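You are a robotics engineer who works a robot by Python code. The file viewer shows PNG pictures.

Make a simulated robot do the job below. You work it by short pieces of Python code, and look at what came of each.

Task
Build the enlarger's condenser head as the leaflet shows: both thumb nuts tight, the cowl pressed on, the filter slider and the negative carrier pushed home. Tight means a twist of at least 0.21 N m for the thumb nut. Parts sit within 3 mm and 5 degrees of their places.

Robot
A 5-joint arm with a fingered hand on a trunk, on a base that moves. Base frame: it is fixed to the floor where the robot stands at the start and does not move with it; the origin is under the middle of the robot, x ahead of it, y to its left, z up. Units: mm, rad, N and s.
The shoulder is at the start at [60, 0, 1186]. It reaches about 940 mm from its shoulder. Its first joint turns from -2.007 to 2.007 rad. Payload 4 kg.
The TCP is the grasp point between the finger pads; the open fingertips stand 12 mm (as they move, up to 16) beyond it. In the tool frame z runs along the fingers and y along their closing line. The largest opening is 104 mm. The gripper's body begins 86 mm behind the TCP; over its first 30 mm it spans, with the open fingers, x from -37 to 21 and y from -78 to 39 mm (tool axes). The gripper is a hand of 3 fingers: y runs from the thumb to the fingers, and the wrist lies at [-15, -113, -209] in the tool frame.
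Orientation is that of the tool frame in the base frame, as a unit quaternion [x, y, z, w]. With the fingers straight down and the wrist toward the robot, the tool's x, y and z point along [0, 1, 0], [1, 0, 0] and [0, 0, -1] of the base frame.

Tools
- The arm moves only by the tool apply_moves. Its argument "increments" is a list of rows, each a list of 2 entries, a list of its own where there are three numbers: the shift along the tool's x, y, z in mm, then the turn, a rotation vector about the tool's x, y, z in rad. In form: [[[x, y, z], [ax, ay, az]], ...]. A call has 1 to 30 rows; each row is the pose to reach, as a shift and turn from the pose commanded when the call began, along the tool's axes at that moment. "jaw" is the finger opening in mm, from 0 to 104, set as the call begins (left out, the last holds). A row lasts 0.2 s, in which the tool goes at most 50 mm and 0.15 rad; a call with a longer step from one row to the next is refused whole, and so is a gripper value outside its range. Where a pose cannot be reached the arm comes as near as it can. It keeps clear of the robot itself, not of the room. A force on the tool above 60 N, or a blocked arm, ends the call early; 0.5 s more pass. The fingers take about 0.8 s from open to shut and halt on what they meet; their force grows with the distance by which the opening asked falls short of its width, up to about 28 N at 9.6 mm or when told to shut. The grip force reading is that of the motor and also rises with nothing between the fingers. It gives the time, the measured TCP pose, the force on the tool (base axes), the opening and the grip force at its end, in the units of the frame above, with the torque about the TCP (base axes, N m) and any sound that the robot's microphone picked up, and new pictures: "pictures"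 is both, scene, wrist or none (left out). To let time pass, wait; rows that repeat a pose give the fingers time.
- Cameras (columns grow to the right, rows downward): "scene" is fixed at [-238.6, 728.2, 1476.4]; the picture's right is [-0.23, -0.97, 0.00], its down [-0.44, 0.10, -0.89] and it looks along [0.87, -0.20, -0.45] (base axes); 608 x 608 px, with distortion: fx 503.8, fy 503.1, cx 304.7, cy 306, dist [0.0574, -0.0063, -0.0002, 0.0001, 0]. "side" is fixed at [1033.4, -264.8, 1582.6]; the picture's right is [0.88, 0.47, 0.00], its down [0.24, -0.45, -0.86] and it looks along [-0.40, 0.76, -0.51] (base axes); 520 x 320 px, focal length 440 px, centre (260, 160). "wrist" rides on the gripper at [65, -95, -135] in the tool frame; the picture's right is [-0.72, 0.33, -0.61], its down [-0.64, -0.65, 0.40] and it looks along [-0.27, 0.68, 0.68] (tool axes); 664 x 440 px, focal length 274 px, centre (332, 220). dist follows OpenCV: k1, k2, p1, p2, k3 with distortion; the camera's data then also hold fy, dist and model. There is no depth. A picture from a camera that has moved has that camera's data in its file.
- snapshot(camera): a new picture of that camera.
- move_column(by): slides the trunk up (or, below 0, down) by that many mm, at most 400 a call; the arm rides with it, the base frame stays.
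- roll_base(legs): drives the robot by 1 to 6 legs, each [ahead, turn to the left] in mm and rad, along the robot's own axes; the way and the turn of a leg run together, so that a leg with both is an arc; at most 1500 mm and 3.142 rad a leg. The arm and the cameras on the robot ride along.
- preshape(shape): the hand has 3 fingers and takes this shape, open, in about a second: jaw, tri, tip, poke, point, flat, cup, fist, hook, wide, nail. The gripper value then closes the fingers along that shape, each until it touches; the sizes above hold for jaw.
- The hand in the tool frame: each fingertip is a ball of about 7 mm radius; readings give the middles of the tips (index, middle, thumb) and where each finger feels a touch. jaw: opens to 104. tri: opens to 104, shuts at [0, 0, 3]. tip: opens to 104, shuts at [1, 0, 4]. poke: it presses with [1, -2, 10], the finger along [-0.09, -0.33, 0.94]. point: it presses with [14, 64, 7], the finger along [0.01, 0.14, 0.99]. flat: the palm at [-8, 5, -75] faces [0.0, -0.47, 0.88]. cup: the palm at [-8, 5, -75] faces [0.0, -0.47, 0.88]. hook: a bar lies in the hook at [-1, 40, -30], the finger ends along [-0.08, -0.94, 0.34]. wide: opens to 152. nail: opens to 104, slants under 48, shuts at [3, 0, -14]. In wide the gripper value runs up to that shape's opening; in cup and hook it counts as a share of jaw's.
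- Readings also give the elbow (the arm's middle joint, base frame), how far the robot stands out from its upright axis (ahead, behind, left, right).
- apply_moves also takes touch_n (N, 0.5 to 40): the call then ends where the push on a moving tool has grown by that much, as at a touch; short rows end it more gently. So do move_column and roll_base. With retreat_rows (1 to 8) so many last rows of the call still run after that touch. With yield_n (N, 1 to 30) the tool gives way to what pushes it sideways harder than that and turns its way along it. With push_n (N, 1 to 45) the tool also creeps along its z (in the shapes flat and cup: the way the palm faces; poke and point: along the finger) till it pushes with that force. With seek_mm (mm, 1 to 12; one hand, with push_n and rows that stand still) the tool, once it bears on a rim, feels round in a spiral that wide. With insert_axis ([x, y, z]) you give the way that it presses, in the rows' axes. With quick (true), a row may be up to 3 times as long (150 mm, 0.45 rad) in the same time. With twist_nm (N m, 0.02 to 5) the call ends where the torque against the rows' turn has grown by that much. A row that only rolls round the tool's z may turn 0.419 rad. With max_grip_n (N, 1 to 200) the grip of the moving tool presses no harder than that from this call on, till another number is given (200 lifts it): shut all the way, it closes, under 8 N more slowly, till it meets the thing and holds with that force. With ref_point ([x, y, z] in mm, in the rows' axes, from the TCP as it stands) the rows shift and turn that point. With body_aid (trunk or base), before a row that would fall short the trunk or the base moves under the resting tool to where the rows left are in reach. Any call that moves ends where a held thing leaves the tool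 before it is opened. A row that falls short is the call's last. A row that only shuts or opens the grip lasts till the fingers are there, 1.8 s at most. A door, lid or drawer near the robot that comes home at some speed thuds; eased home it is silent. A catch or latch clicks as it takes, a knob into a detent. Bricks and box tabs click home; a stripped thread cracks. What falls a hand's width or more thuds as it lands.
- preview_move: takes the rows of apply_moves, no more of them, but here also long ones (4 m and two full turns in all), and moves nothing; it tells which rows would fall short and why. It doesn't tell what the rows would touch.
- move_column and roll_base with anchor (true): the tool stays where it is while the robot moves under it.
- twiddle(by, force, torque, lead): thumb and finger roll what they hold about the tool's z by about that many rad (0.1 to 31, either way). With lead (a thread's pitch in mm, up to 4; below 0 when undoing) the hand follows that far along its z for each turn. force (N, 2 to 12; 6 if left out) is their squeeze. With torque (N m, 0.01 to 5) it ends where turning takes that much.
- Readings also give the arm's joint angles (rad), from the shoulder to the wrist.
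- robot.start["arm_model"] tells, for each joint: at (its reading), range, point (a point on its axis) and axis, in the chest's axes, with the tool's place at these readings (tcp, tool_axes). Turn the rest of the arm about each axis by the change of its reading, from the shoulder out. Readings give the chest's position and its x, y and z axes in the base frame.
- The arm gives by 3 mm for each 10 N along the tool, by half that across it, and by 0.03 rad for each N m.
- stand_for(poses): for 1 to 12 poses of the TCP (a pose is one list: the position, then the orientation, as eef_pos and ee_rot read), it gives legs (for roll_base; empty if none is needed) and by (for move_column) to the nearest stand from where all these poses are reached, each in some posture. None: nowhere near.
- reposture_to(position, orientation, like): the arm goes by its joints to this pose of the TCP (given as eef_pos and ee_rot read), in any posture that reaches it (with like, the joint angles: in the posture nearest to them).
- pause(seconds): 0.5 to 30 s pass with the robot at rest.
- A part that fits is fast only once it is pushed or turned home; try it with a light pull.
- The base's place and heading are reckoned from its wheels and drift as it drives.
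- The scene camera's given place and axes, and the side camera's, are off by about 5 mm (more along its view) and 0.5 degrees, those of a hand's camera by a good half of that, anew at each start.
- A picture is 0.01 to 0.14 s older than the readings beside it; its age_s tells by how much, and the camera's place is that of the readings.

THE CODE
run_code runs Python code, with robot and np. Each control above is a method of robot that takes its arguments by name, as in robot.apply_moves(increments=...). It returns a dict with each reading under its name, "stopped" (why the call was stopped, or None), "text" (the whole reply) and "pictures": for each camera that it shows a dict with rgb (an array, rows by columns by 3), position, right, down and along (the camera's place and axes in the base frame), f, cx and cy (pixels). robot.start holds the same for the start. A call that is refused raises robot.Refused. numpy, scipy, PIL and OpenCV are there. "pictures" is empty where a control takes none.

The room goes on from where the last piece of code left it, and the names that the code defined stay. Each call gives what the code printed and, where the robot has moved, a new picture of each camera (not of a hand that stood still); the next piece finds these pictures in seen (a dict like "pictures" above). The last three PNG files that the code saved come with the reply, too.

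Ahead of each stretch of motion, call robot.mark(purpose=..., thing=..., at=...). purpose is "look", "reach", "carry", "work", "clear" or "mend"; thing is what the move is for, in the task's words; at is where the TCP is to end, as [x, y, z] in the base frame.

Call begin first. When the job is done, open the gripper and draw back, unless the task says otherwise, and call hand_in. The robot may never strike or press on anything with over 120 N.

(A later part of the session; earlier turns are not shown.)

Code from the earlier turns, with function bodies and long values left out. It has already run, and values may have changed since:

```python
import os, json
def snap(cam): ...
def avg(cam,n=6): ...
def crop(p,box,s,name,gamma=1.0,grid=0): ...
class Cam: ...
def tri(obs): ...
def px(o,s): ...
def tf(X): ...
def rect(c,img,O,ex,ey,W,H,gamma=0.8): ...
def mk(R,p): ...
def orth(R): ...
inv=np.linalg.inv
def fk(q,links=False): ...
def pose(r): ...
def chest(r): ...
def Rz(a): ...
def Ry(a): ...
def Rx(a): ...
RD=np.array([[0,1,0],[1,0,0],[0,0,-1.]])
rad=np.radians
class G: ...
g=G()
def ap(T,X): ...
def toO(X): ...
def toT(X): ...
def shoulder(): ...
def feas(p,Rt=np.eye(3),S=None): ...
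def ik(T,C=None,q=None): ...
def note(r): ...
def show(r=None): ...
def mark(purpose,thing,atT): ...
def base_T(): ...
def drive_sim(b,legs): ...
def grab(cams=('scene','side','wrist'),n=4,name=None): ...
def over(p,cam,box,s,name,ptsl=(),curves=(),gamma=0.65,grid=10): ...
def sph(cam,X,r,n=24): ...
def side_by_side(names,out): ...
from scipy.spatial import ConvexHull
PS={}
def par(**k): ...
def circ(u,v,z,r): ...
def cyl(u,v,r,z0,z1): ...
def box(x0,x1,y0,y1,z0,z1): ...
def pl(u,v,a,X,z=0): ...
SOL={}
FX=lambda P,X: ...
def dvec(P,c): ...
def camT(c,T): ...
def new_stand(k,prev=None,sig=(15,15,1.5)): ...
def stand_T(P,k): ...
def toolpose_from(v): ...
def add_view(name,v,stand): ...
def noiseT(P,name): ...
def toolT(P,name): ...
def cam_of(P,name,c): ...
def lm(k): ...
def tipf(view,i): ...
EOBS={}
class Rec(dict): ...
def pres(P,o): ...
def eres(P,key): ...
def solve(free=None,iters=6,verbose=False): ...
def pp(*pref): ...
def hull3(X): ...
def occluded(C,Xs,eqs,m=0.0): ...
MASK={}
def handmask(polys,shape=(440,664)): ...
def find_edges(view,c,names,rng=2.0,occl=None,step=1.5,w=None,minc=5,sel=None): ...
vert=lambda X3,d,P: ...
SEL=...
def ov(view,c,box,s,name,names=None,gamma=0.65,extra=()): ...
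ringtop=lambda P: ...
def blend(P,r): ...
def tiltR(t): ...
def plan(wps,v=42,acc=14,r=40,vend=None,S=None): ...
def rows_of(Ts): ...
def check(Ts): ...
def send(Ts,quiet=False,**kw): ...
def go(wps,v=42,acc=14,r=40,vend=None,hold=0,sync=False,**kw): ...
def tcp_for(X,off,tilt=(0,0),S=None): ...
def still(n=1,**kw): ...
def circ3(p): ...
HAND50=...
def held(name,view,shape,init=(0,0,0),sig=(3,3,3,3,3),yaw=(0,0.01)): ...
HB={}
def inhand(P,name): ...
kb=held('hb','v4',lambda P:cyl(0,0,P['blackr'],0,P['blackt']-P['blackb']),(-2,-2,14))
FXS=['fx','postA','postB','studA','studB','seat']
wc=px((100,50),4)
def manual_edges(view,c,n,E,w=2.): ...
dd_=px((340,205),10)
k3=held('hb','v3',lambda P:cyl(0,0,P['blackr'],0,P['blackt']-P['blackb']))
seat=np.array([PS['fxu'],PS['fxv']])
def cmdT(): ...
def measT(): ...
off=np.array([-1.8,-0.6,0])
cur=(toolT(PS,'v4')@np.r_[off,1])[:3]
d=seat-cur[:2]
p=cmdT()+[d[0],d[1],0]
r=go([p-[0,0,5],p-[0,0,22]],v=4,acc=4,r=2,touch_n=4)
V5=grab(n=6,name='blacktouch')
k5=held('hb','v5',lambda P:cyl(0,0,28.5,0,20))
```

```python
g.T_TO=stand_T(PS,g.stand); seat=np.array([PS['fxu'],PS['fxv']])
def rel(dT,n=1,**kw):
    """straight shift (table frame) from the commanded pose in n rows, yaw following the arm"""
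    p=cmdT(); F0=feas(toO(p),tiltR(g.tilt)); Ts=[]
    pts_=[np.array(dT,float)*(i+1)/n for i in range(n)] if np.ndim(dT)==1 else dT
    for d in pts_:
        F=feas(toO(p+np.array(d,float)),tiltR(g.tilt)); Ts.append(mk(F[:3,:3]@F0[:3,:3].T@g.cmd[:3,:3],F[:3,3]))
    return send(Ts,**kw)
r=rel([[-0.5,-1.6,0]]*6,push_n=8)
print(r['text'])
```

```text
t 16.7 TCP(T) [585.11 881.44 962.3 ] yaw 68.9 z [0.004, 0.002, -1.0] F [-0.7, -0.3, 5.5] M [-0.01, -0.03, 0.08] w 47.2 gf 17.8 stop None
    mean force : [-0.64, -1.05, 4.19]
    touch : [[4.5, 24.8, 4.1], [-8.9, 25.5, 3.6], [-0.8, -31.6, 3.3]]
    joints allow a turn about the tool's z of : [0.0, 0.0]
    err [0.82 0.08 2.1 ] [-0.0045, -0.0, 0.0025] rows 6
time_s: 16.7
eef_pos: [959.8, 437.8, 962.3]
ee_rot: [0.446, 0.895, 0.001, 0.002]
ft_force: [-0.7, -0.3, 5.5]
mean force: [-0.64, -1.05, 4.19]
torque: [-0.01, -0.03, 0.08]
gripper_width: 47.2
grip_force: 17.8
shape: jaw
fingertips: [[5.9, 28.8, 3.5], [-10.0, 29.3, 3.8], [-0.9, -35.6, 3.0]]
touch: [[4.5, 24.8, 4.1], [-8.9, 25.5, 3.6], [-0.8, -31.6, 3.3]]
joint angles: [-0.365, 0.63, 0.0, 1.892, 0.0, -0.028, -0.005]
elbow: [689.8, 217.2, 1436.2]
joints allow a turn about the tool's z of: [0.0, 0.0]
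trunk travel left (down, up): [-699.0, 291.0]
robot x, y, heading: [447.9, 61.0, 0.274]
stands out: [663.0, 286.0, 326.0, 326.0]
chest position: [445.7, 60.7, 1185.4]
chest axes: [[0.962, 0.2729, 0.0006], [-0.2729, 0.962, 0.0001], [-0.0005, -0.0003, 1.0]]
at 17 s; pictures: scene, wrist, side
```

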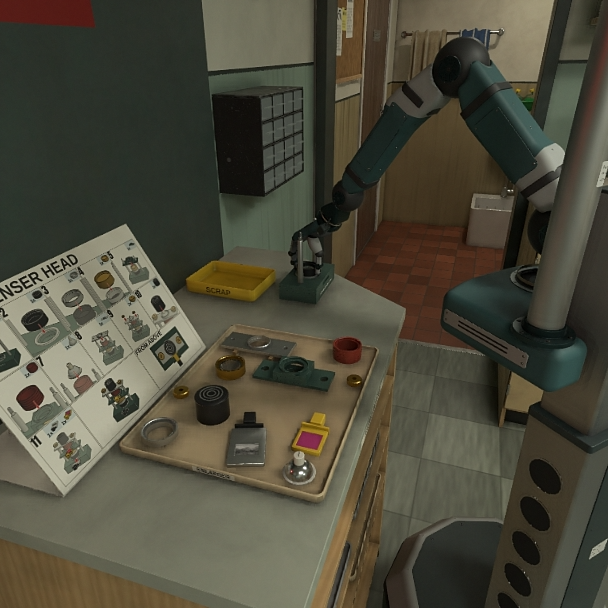

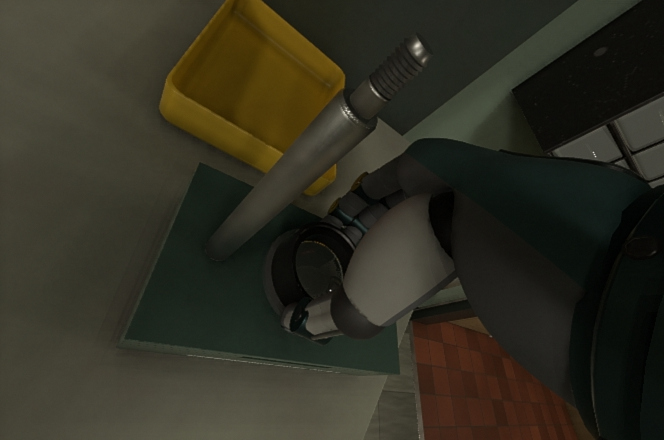

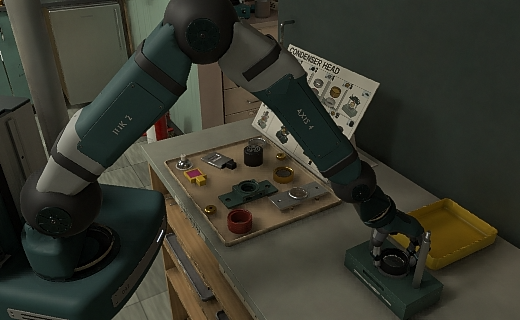

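```python
V6=grab(n=6,name='blackseated'); add_view('v6',V6,1); MASK['v6','w']=HAND50
k6=held('hb','v6',lambda P:cyl(0,0,28.5,0,20))
SEL['seat']=lambda X3,d,P:X3[:,2]>0
par(seatz=(947.5,2),seatr=(33,1))
for it in range(3):
    find_edges('v6','w',['fx','postA','studA','seat'],rng=2 if it<1 else 1.2,minc=3,occl=['fx','postA','studA',k6])
    find_edges('v4','w',['seat'],rng=1.5,minc=3,occl=['postA',kb]); find_edges('v5','w',['seat'],rng=1.5,minc=3,occl=['postA',k5])
    for view,c in [('v0','s'),('v0','d')]: find_edges(view,c,['seat'],rng=1.0,occl=FXS)
    solve(iters=2)
for n in ['fx','seat','z']: pp(n)
print(toolT(PS,'v6')@inhand(PS,'hb'))
ov('v6','w',(240,200,380,350),8,'a.png',['seat',k6],gamma=0.4)
ov('v6','d',(360,235,430,295),14,'b.png',[],gamma=0.5)
ov('v0','d',(360,235,430,295),14,'c.png',['seat'],gamma=0.5)
```

```text
fxu=587.43(1.08)  fxv=879.66(1.23)  fxa=0.08(0.12)  fxl=84.26(0.15)  fxw=49.83(0.10)  fxz=944.90(0.46)
seatr=33.31(0.07)  seatz=948.64(0.54)
z0=908.21(0.42)  zt=899.87(0.49)
[[  0.36  -0.93   0.   586.09]
 [  0.93   0.36  -0.   880.85]
 [  0.     0.     1.   949.41]
 [  0.     0.     0.     1.  ]]
at 17 s; pictures: a.png, b.png, c.png
```

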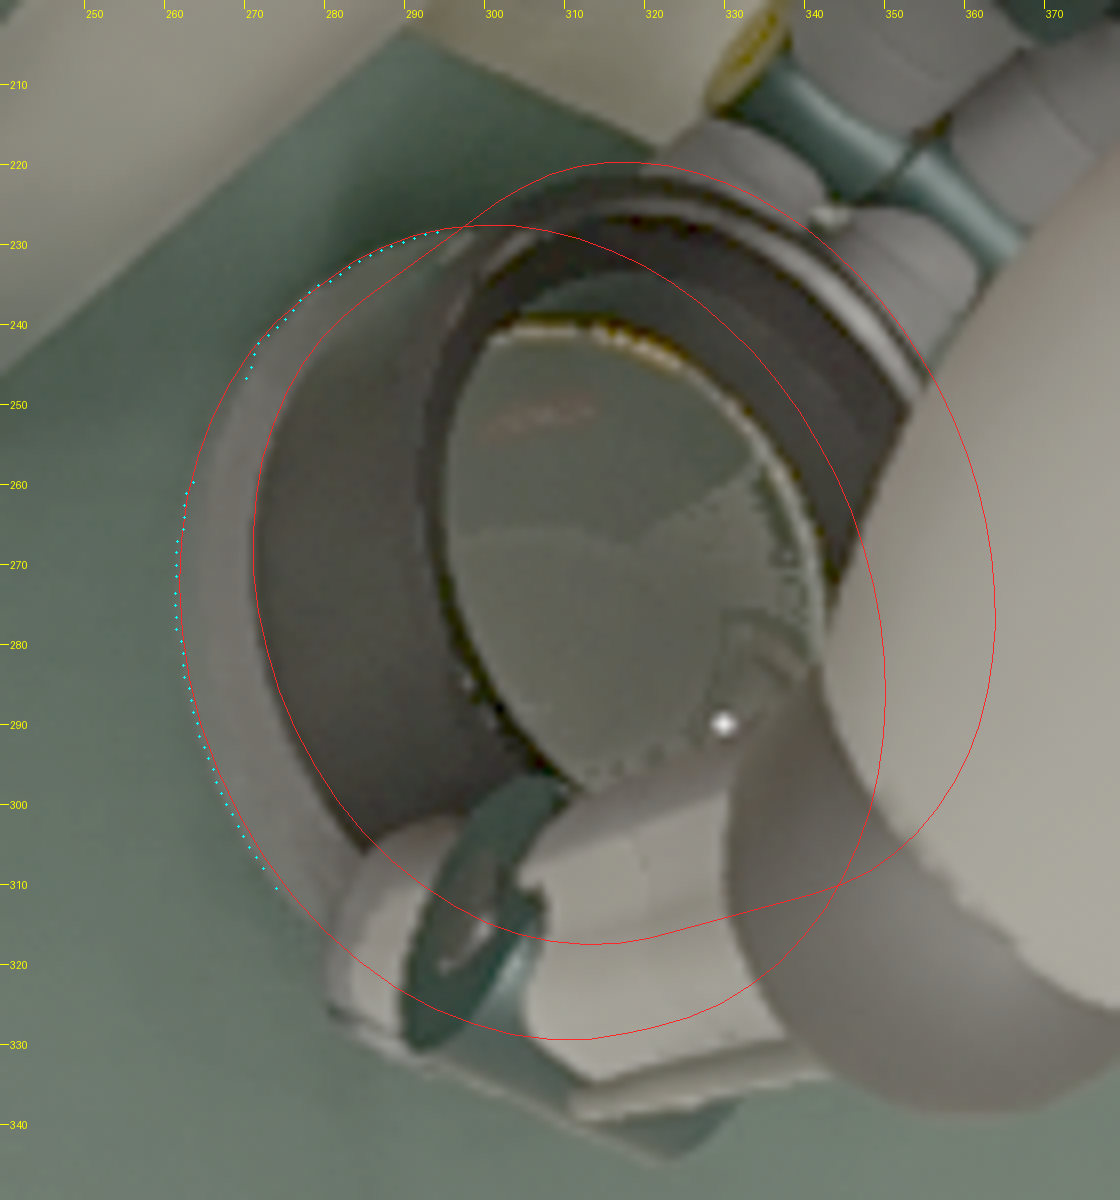

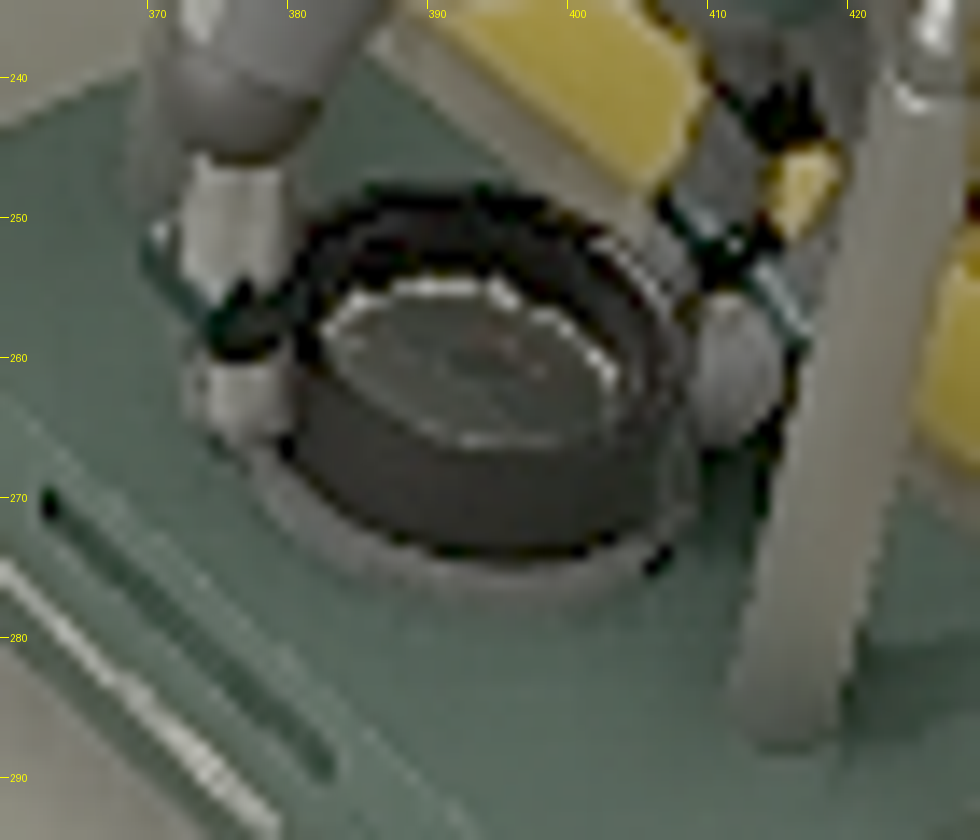

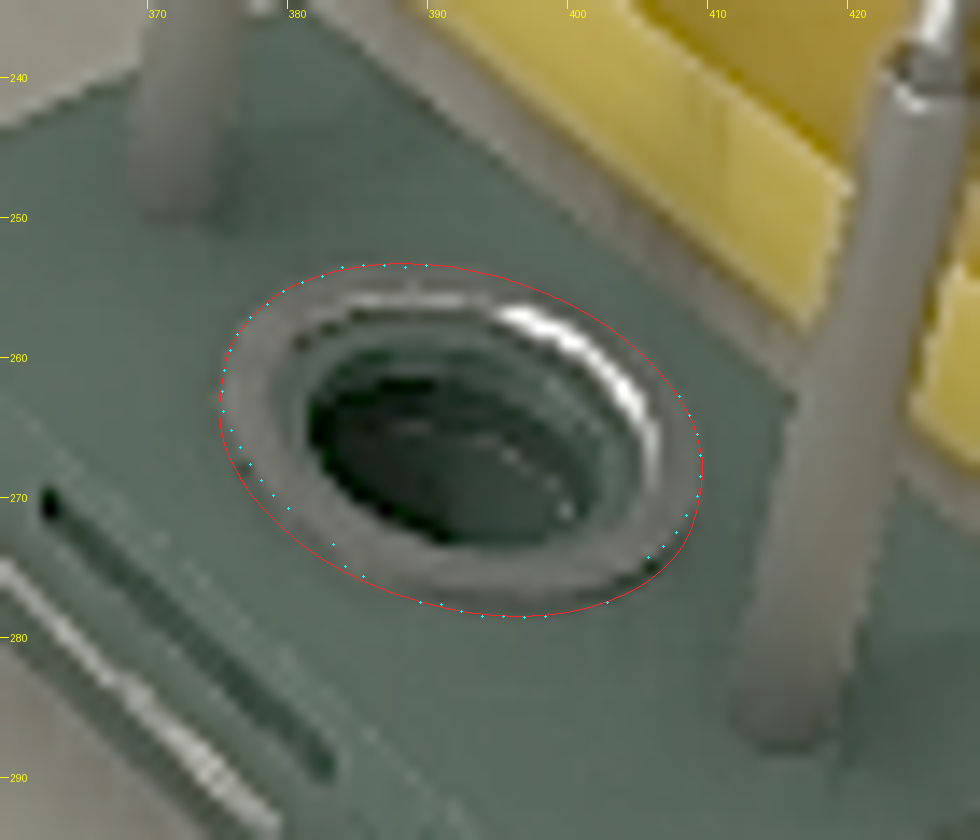

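```python
g.T_TO=stand_T(PS,g.stand); seat=np.array([PS['fxu'],PS['fxv']])
p0=cmdT()
mark('clear','black lens cell',[*p0[:2],1000])
r=still(1,jaw=68)
p=tcp_for([PS['ringu'],PS['ringv'],962],[-2,0,0])
mark('reach','spacer ring',[*p[:2],921])
r=go([[*p0[:2],1010],[535,760,1020],[200,800,1030],[*p[:2],1010],p],r=[30,80,150,40],v=46)
print(r['fingertips'])
```

```text
t 18.7 TCP(T) [584.64 881.73 962.6 ] yaw 68.9 z [0.004, 0.002, -1.0] F [-0.3, -0.6, -0.1] M [0.0, 0.07, -0.01] w 69.4 gf 0.0 stop None
    mean force : [0.51, -0.66, 0.54]
    joints allow a turn about the tool's z of : [0.0, 0.0]
    err [ 0.5  0.  -0.3] [-0.0, 0.0, -0.0] rows 1
t 23.4 TCP(T) [-47.07 926.56 959.5 ] yaw 125.1 z [0.002, 0.001, -1.0] F [0.1, 0.1, 1.3] M [0.01, 0.01, 0.01] w 69.0 gf 0.0 stop None
    joints allow a turn about the tool's z of : [0.0, 0.0]
    err [-1.4   0.39  2.5 ] [0.0001, -0.002, 0.0031] rows 21
[[6.1, 40.7, 4.2], [-11.1, 40.6, 3.5], [-0.5, -41.8, 2.7]]
at 23 s; pictures: scene, wrist, side
```

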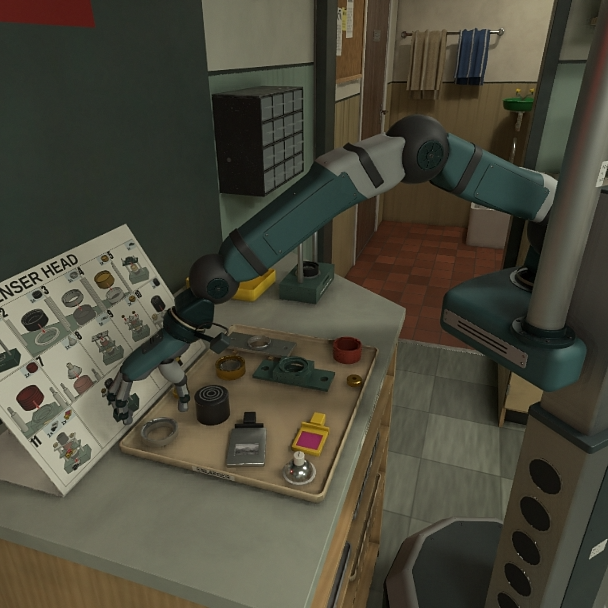

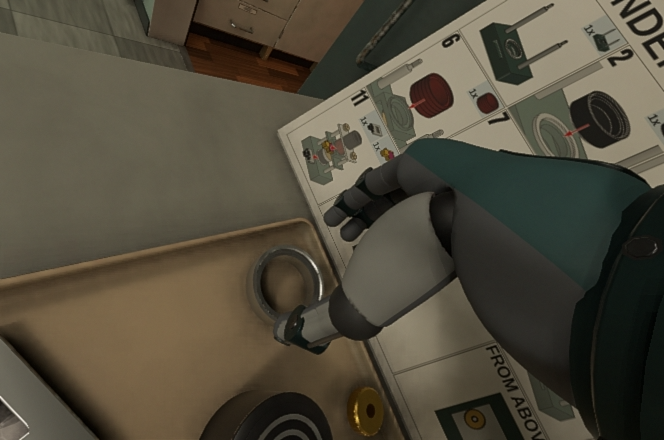

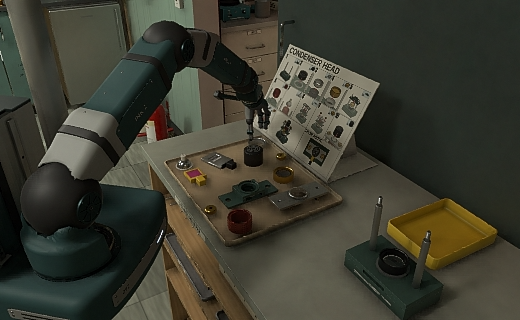

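```python
V7=grab(n=6,name='overring'); add_view('v7',V7,1)
HAND68=handmask([[(664,175),(600,165),(500,145),(420,133),(400,148),(360,170),(319,208),(323,226),(338,242),(353,244),(337,277),(321,296),(292,303),(270,322),(270,343),(290,352),(322,358),(342,340),(370,330),(455,280),(480,325),(530,375),(590,440),(664,440)]])
MASK['v7','w']=HAND68
par(stu=(PS['fxu'],2),stv=(PS['fxv'],2),stz=(968.5,3))
SOL['stack']=lambda P:cyl(P['stu'],P['stv'],28.6,P['seatz'],P['stz'])
for it in range(3):
    find_edges('v7','s',['stack'],rng=1.2,occl=FXS,minc=3); find_edges('v7','d',['stack'],rng=1.2,occl=FXS,minc=3); solve(free=lambda n:n in('stu','stv','stz'),iters=3)
pp('stu','stv','stz')
ov('v7','w',(225,195,400,440),5.5,'a.png',['ring','cowl','nut2'],gamma=0.55)
ov('v7','d',(360,235,430,295),14,'b.png',['stack'],gamma=0.5)
ov('v7','s',(95,385,225,465),10,'c.png',['ring'],gamma=0.6)
```

```text
studr=3.92(0.00)  studz=1079.25(0.00)  stu=586.98(0.28)  stv=879.93(0.30)  stz=969.14(0.45)
at 23 s; pictures: a.png, b.png, c.png
```

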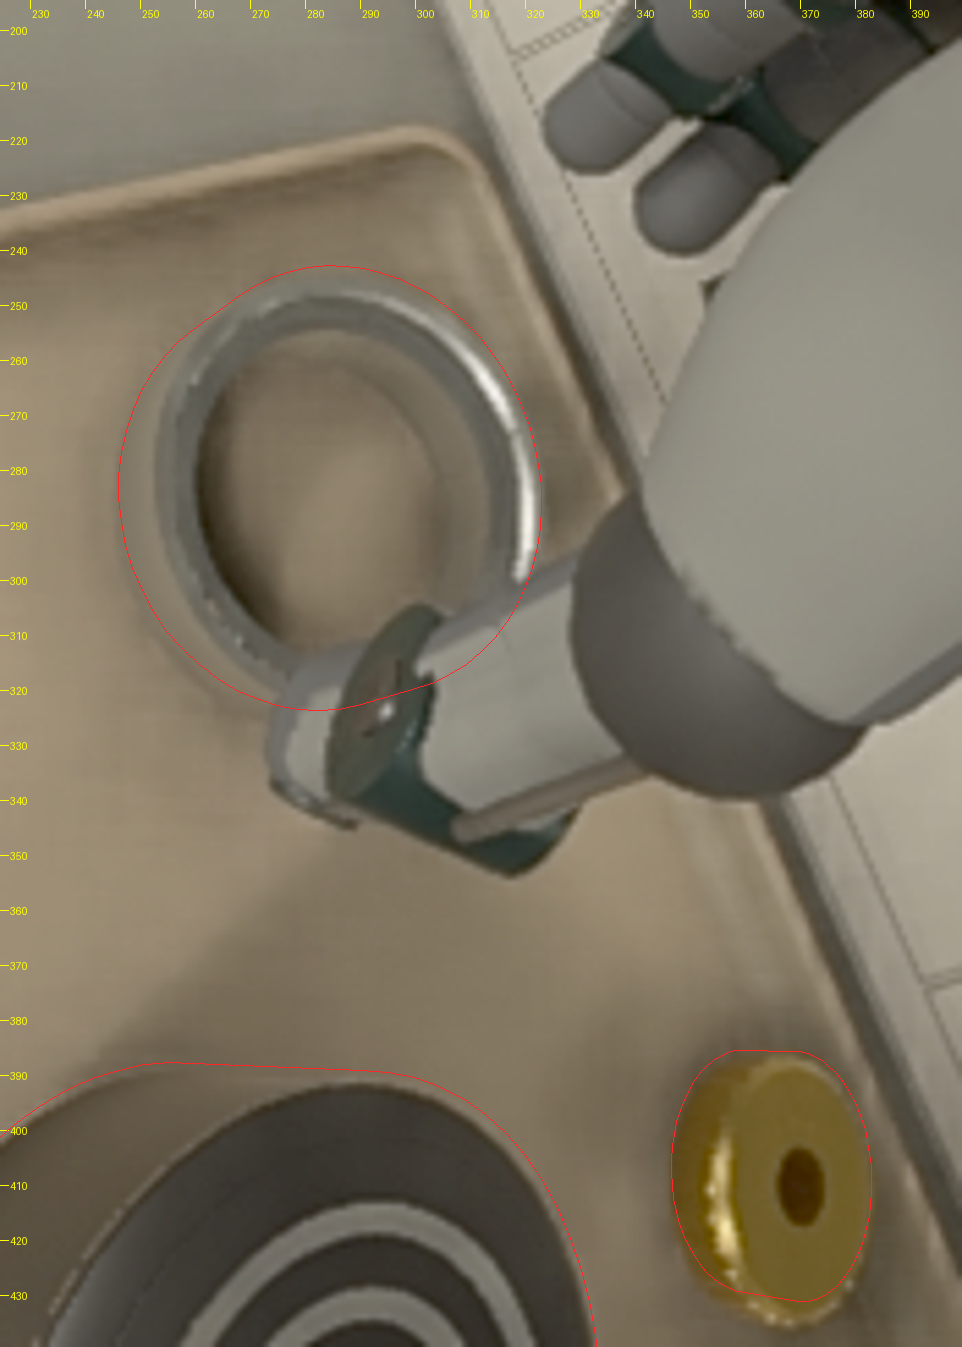

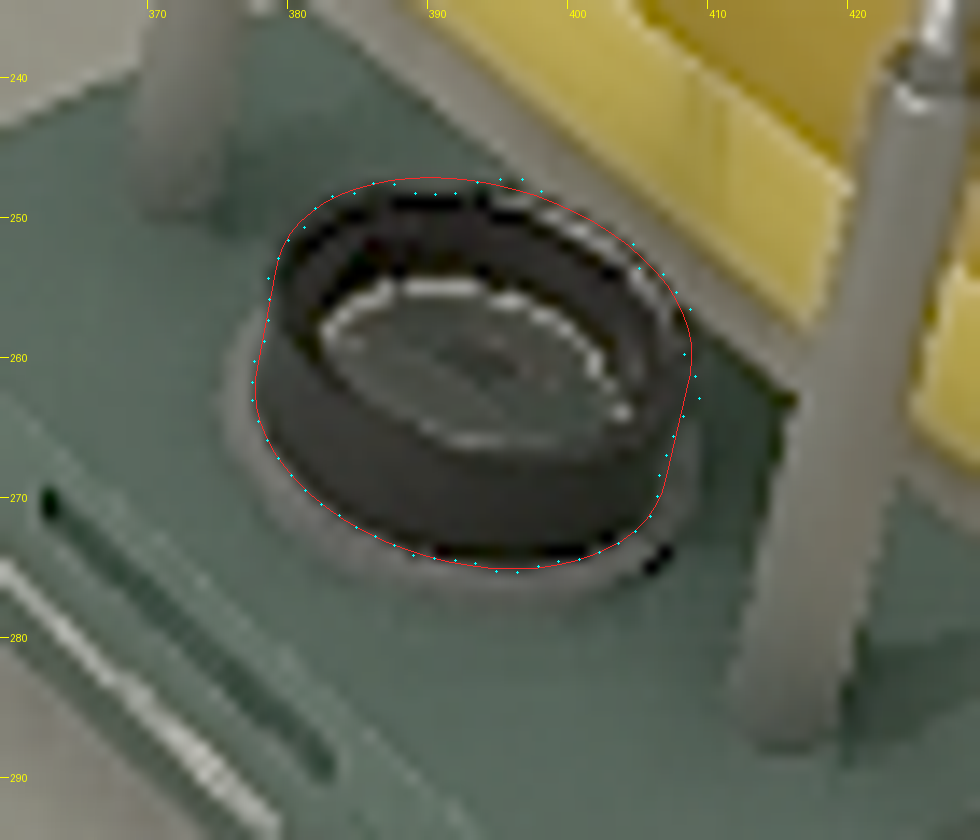

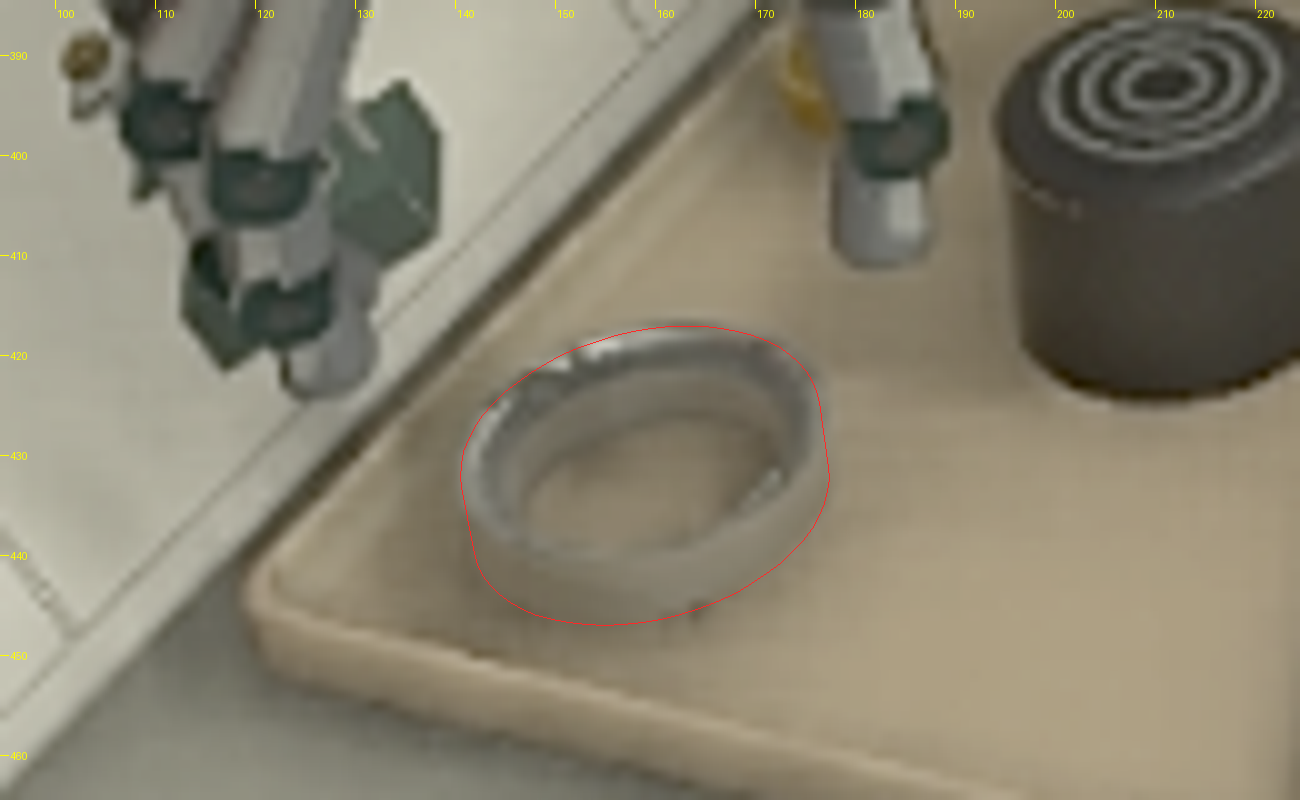

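```python
w7=px((225,195),5.5); s7=px((95,385),10)
SOL['ringtop']=lambda P:circ(P['ringu'],P['ringv'],P['ringt'],P['ringr'])
par(ringr=(28.4,.4),ringt=(922,2))
for it in range(3):
    find_edges('v7','w',['cowl','nut2'],rng=3 if it<1 else 1.5,minc=3)
    manual_edges('v7','w','ringtop',[w7(*x) for x in [(340,277),(430,295),(500,365),(538,470),(535,560),(155,470),(175,385),(240,305),(180,590),(240,660)]],w=1.5)
    manual_edges('v7','s','ringtop',[s7(*x) for x in [(690,321),(590,341),(510,395),(462,470),(800,365),(826,420),(520,548)]],w=1.5)
    solve(iters=3)
for n in ['ring','cowl','nut2','o1']: pp(n)
def line3(c1,a1,b1,c2,a2,b2):
    n1=np.cross(c1.ray(a1),c1.ray(b1)); n2=np.cross(c2.ray(a2),c2.ray(b2)); out=[]
    for uv in (a1,b1):
        v=c1.ray(uv); out.append(c1.C+v*((c2.C-c1.C)@n2)/(v@n2))
    return np.array(out)
cW=cam_of(PS,'v7','w'); cS=cam_of(PS,'v7','s')
print(line3(cW,w7(0,216),w7(400,137),cS,s7(262,593),s7(1060,797)))
print(line3(cW,w7(478,172),w7(950,1280),cS,s7(262,568),s7(790,3)))
print([cW.atz(w7(*x),912) for x in [(0,216),(400,137),(478,172),(622,490),(950,1280)]])
print(toolT(PS,'v7'))
ov('v7','w',(225,195,400,440),5.5,'a.png',['ringtop','cowl','nut2'],gamma=0.55)
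```

```text
ringu=-45.54(0.97)  ringv=925.97(0.84)  ringr=28.44(0.23)  ringh=15.00(5.00)  ringb=908.00(3.00)  ringt=921.24(0.70)
cowlu=31.17(0.86)  cowlv=869.38(0.68)  cowlr=28.44(0.11)  cowlh=43.00(5.00)  cowlb=905.11(0.47)  cowlt=947.77(0.44)
nut2u=59.67(0.96)  nut2v=949.41(0.78)  nut2r=13.91(0.10)  nut2h=13.00(5.00)  nut2b=909.85(0.56)  nut2t=919.31(0.55)
o1u=1.64(0.81)  o1v=2.19(0.71)  o1a=-0.04(0.09)
[[-91.9  893.38 917.83]
 [-91.32 956.49 917.58]]
[[ -87.83  985.08  898.66]
 [ 136.99 1033.33  845.1 ]]
[array([-93.65, 896.06, 912.  ]), array([-92.98, 961.06, 912.  ]), array([-84.49, 973.25, 912.  ]), array([-29.26, 975.04, 912.  ]), array([ 89.14, 973.75, 912.  ])]
[[ -0.82  -0.58   0.   -47.7 ]
 [ -0.58   0.82   0.   926.8 ]
 [ -0.     0.    -1.   959.37]
 [  0.     0.     0.     1.  ]]
at 23 s; pictures: a.png
```

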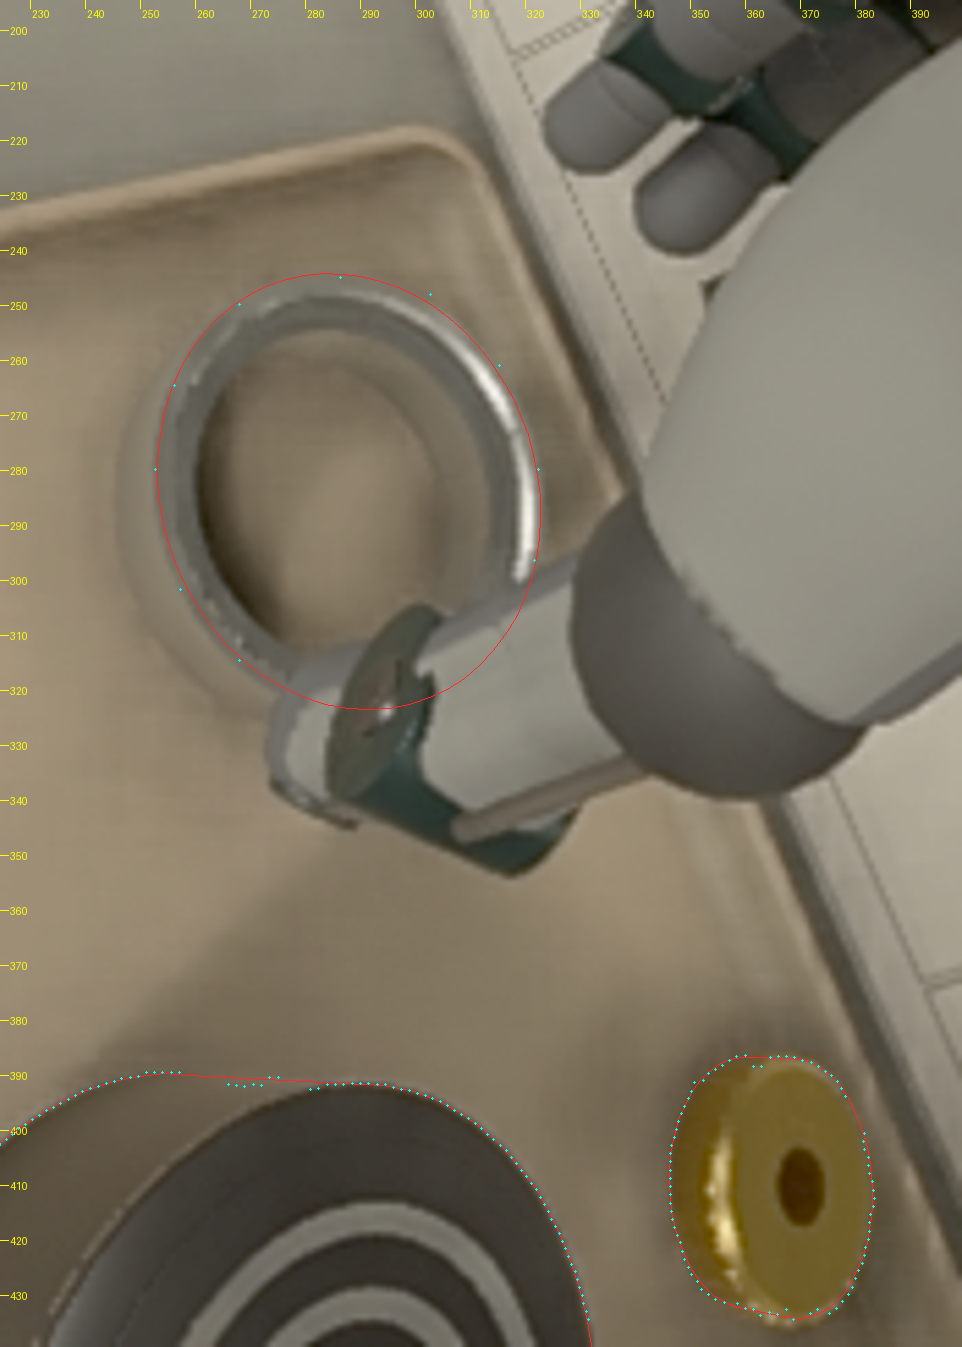

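```python
g.T_TO=stand_T(PS,g.stand)
# commanded pose = measured pose less the steady tracking error, which is small; work from the measured one
def resync(): g.cmd=pose(g.r)
resync()
tl=(0,rad(-6)); p=tcp_for([PS['ringu'],PS['ringv'],919.8],[-2,0,0],tl); print(p)
r=go([[*p[:2],938,*tl],[*p,*tl]],acc=7,v=14,r=8,jaw=62,touch_n=3)
if r['stopped'] is None:
    r=still(1,jaw=0,max_grip_n=18); print(r['fingertips'])
```

```text
[-46.98 924.6  919.59]
t 25.6 TCP(T) [-47.36 923.44 921.2 ] yaw 133.5 z [0.073, 0.069, -0.995] F [-0.5, 0.2, 0.1] M [-0.02, -0.02, 0.02] w 61.9 gf 0.1 stop None
    joints allow a turn about the tool's z of : [0.0, 0.0]
    err [ 0.9  -0.57 -1.71] [0.0004, 0.0042, 0.0019] rows 7
t 26.9 TCP(T) [-47.31 923.36 921.6 ] yaw 133.5 z [0.072, 0.071, -0.995] F [-0.1, 0.0, 0.1] M [0.02, 0.02, 0.0] w 48.9 gf 18.0 stop None
    mean force : [-0.09, -0.15, -0.06]
    touch : [[4.0, 26.4, 4.3], [-10.2, 28.6, 2.9], [-0.7, -29.3, 2.0]]
    joints allow a turn about the tool's z of : [0.0, 0.0]
    err [ 0.87 -0.67 -2.11] [-0.0016, 0.004, 0.002] rows 1
[[6.3, 29.9, 4.3], [-10.9, 32.2, 4.0], [0.7, -33.3, 3.4]]
at 27 s; pictures: scene, wrist, side
```

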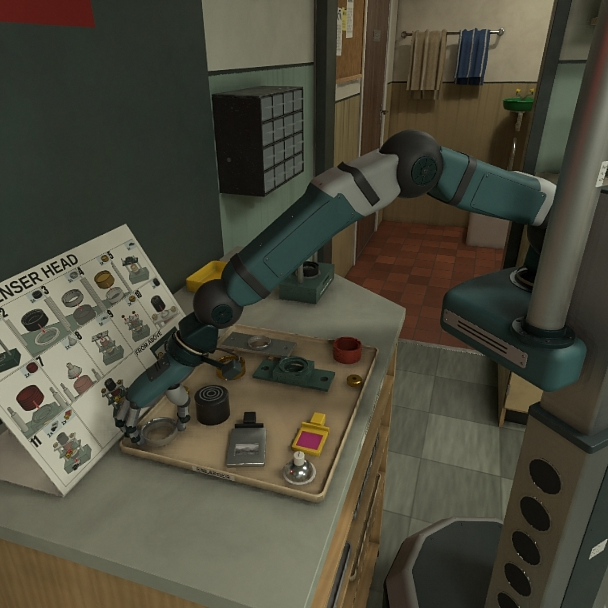

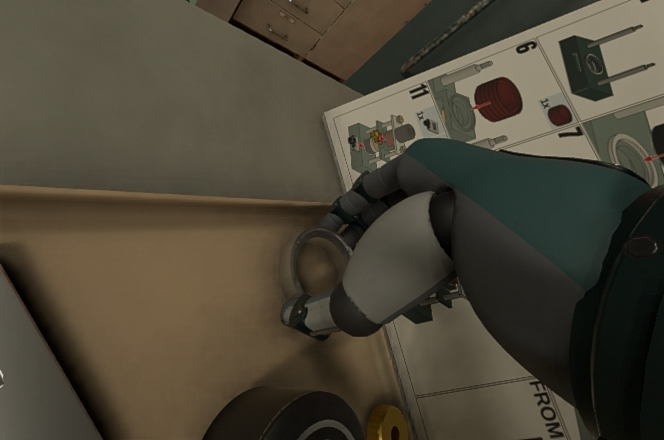

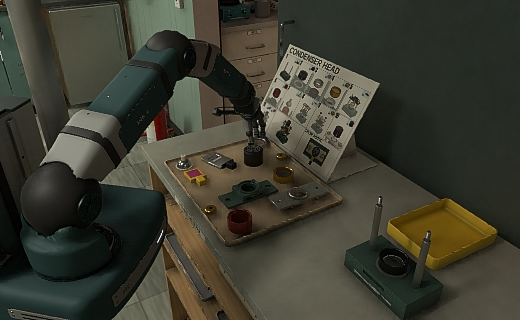

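```python
V8=grab(n=4,name='holdring'); add_view('v8',V8,1); MASK['v8','w']=HAND50
print(circ3(g.r['fingertips']),circ3(g.r['touch']))
resync()
off=(inv(g.T_TO@pose(g.r))@np.array([PS['ringu'],PS['ringv'],909,1]))[:3]; print(off)
off[:2]=[-2.6,0.0]
seat=np.array([PS['fxu'],PS['fxv']])
p=tcp_for([*seat,984],off,g.tilt); p0=cmdT(); print(p)
mark('carry','spacer ring',[*p[:2],982])
r=go([[*p0[:2],1010],[200,800,1030],[545,755,1030],[p[0],p[1],1022],p],r=[45,150,90,20],v=46,acc=12,vend=4)
print(r['fingertips'],r['touch'])
```

```text
(array([-6.56, -0.81]), np.float64(33.2926634546627)) (array([-7.47, -0.68]), np.float64(29.408142105560753))
[-1.8   0.66 12.85]
[583.38 880.05 996.5 ]
t 31.8 TCP(T) [583.44 884.13 996.1 ] yaw 77.3 z [0.099, -0.024, -0.995] F [-0.7, 0.1, -0.6] M [-0.04, -0.01, -0.02] w 47.8 gf 17.8 stop None
    touch : [[3.9, 25.7, 3.8], [-10.9, 28.0, 4.6], [-1.0, -29.7, 3.0]]
    joints allow a turn about the tool's z of : [0.0, 0.0]
    err [0.87 3.99 0.32] [0.0014, 0.0025, 0.0002] rows 22
[[6.3, 29.9, 4.3], [-10.9, 32.2, 4.0], [-0.7, -33.0, 2.7]] [[3.9, 25.7, 3.8], [-10.9, 28.0, 4.6], [-1.0, -29.7, 3.0]]
at 32 s; pictures: scene, wrist, side
```

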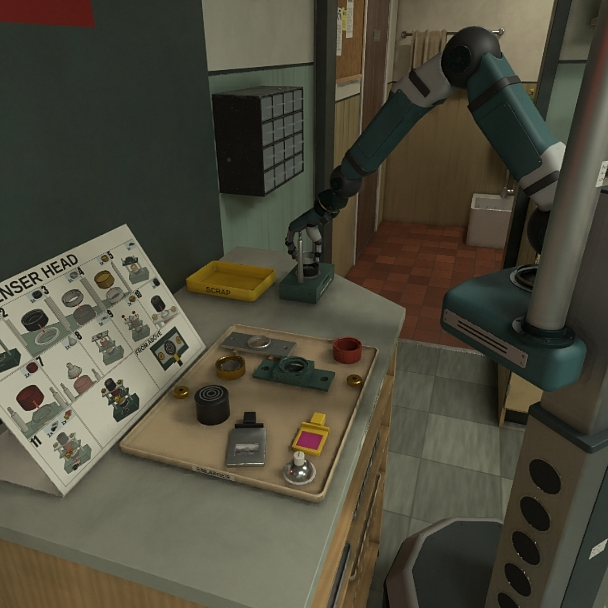

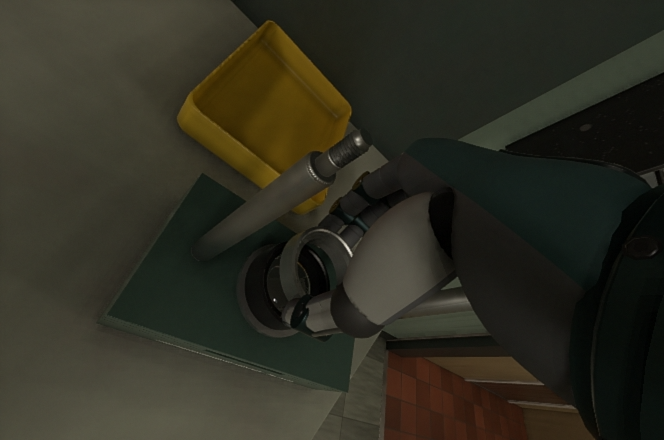

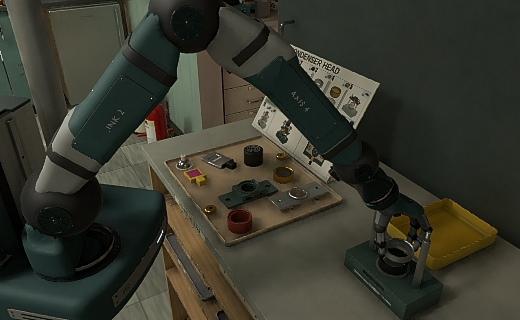

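```python
V9=grab(n=6,name='ringover'); add_view('v9',V9,1); MASK['v9','w']=HAND50
HB['hr']=(RD@tiltR(g.tilt)).T
k9=held('hr','v9',lambda P:cyl(0,0,28.4,0,12.2),(-1.8,0.3,12.85),sig=(1.5,1.5,1,1,1))
k9t=held('hr','v9',lambda P:circ(0,0,12.2,28.4)); SOL['hrtop@v9']=SOL[k9t]; k9=held('hr','v9',lambda P:cyl(0,0,28.4,0,12.2))
def locate(view,names=('fx','postA','studA'),occl=(),rngs=(3,1.5,1.2),free=None):
    for rg in rngs:
        c=find_edges(view,'w',list(names),rng=rg,minc=3,occl=list(names)+list(occl)); solve(iters=2,free=free or (lambda n:n.startswith('n'+view+'_')))
    print(view,c,[round(PS[f'n{view}_{i}'],2) for i in range(6)])
locate('v9',occl=[k9])
ov('v9','w',(230,200,380,350),8,'a.png',['stack',k9,'hrtop@v9'],gamma=0.4)
ov('v9','d',(360,220,430,290),14,'b.png',['stack',k9],gamma=0.5)
ov('v9','s',(285,240,335,285),18,'c.png',['stack',k9],gamma=0.5)
print(toolT(PS,'v9')@inhand(PS,'hr'))
```

```text
v9 {'fx': 322, 'postA': 188, 'studA': 54} [np.float64(-0.1), np.float64(0.62), np.float64(0.57), np.float64(0.09), np.float64(0.22), np.float64(-0.13)]
[[  0.22  -0.98   0.01 586.07]
 [  0.98   0.22   0.   884.18]
 [ -0.     0.01   1.   984.05]
 [  0.     0.     0.     1.  ]]
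at 32 s; pictures: a.png, b.png, c.png
```

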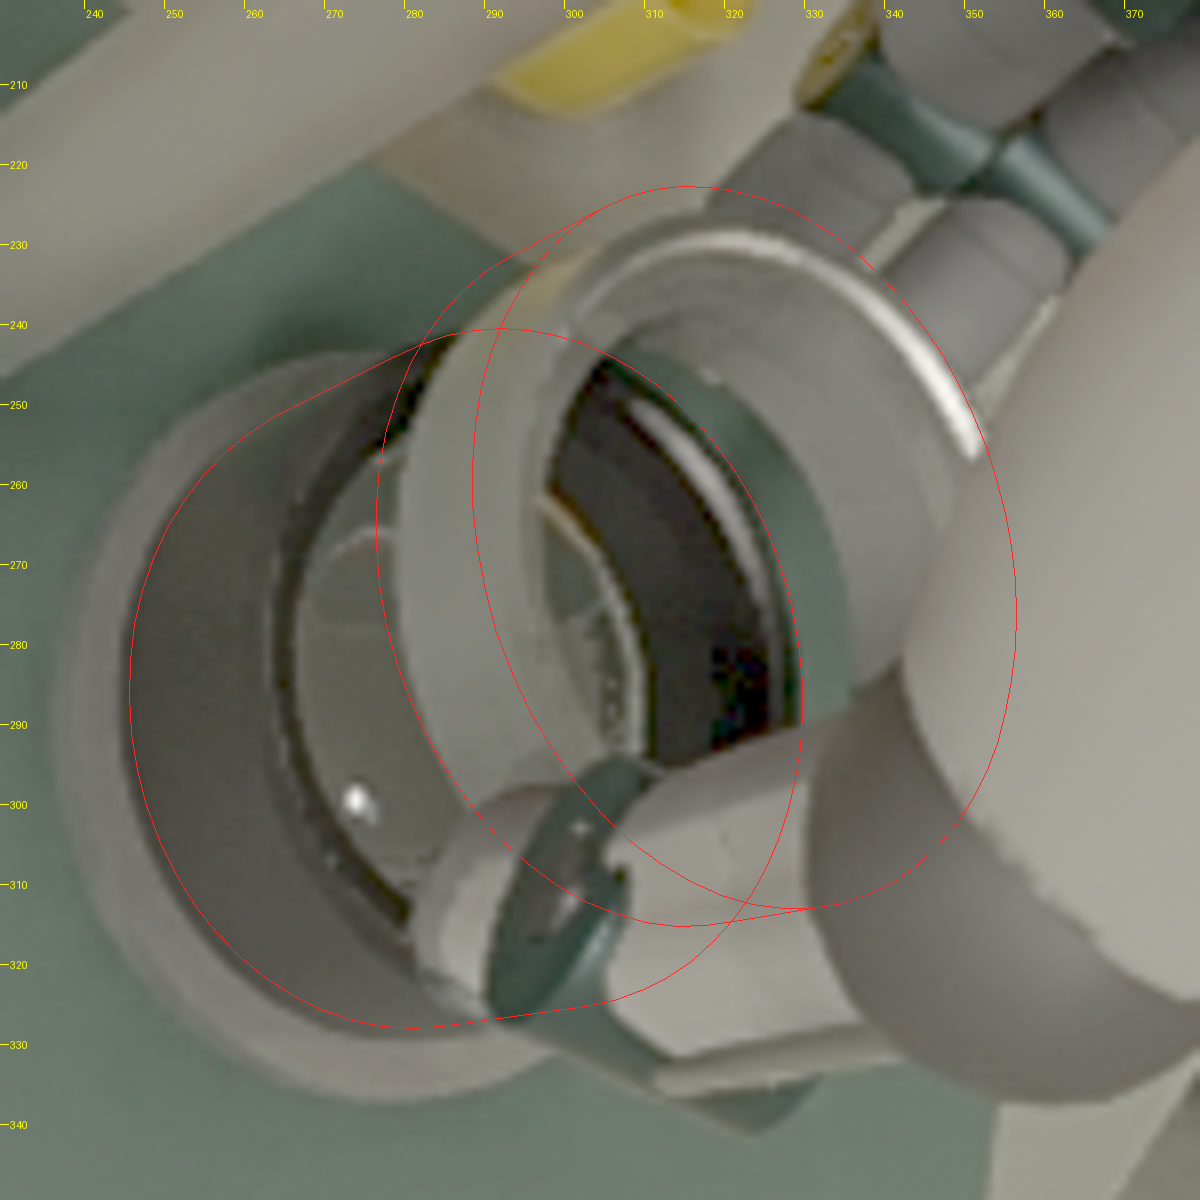

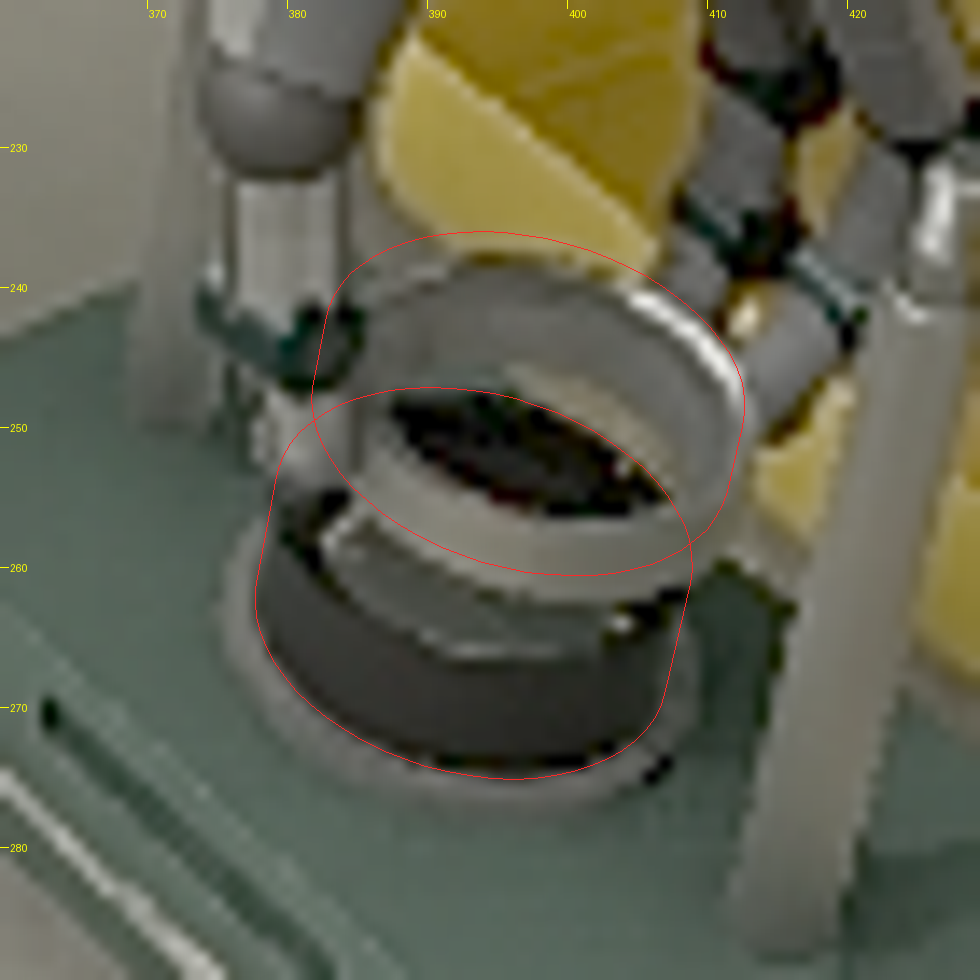

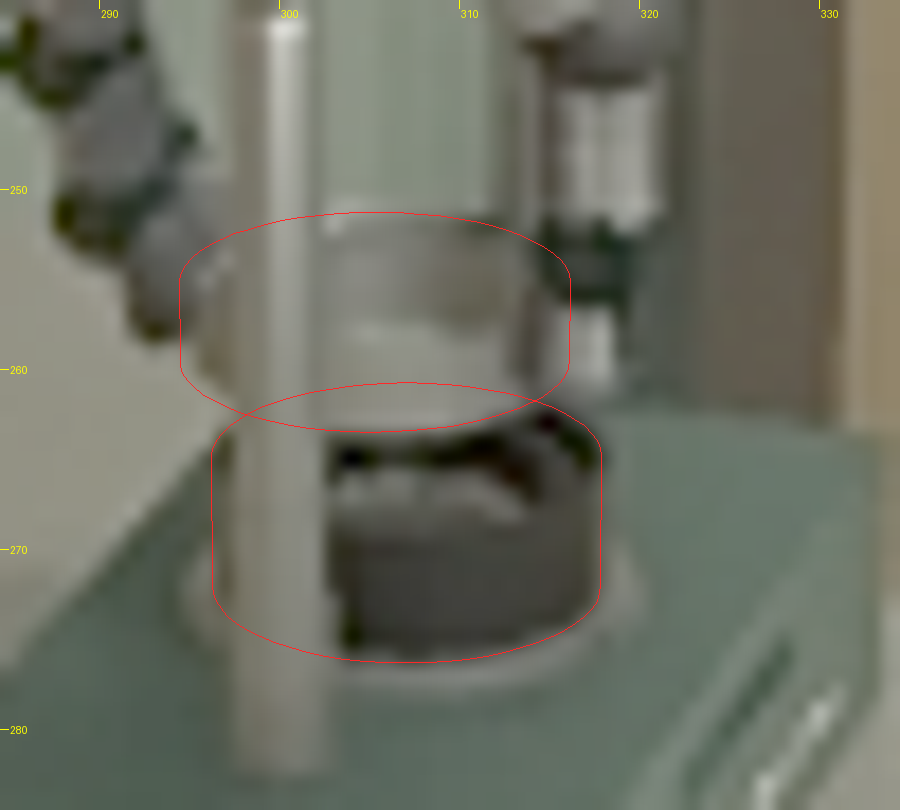

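```python
w9=px((230,200),8); d9=px((360,220),14); s9=px((285,240),18)
par(hrx=(-2,3),hry=(0,3),hrz=(12.85,1.5),hrrx=(0,2),hrry=(0,2))
for it in range(4):
    manual_edges('v9','w',k9,[w9(*x) for x in [(398,540),(404,450),(430,375),(480,305),(560,255),(640,222),(720,210),(800,222),(880,272),(950,355),(410,660),(440,745)]])
    manual_edges('v9','d',k9,[d9(*x) for x in [(400,550),(480,590),(570,604),(660,595),(730,555),(480,252),(560,259),(640,283),(757,420)]])
    manual_edges('v9','s',k9,[s9(*x) for x in [(380,437),(450,430),(400,213),(470,222)]])
    solve(free=lambda n:n.startswith('hr'),iters=3)
pp('hr'); Tp=toolT(PS,'v9')@inhand(PS,'hr'); print(Tp)
ov('v9','w',(230,200,380,350),6,'a.png',['stack',k9,'hrtop@v9'],gamma=0.4)
```

```text
hrx=-4.15(0.26)  hry=1.51(0.48)  hrz=14.56(0.54)  hrrx=0.25(1.06)  hrry=-1.74(0.78)  hrrz=-0.00(0.01)
[[  0.22  -0.98   0.   588.78]
 [  0.97   0.22  -0.03 884.79]
 [  0.03   0.01   1.   982.58]
 [  0.     0.     0.     1.  ]]
at 32 s; pictures: a.png
```

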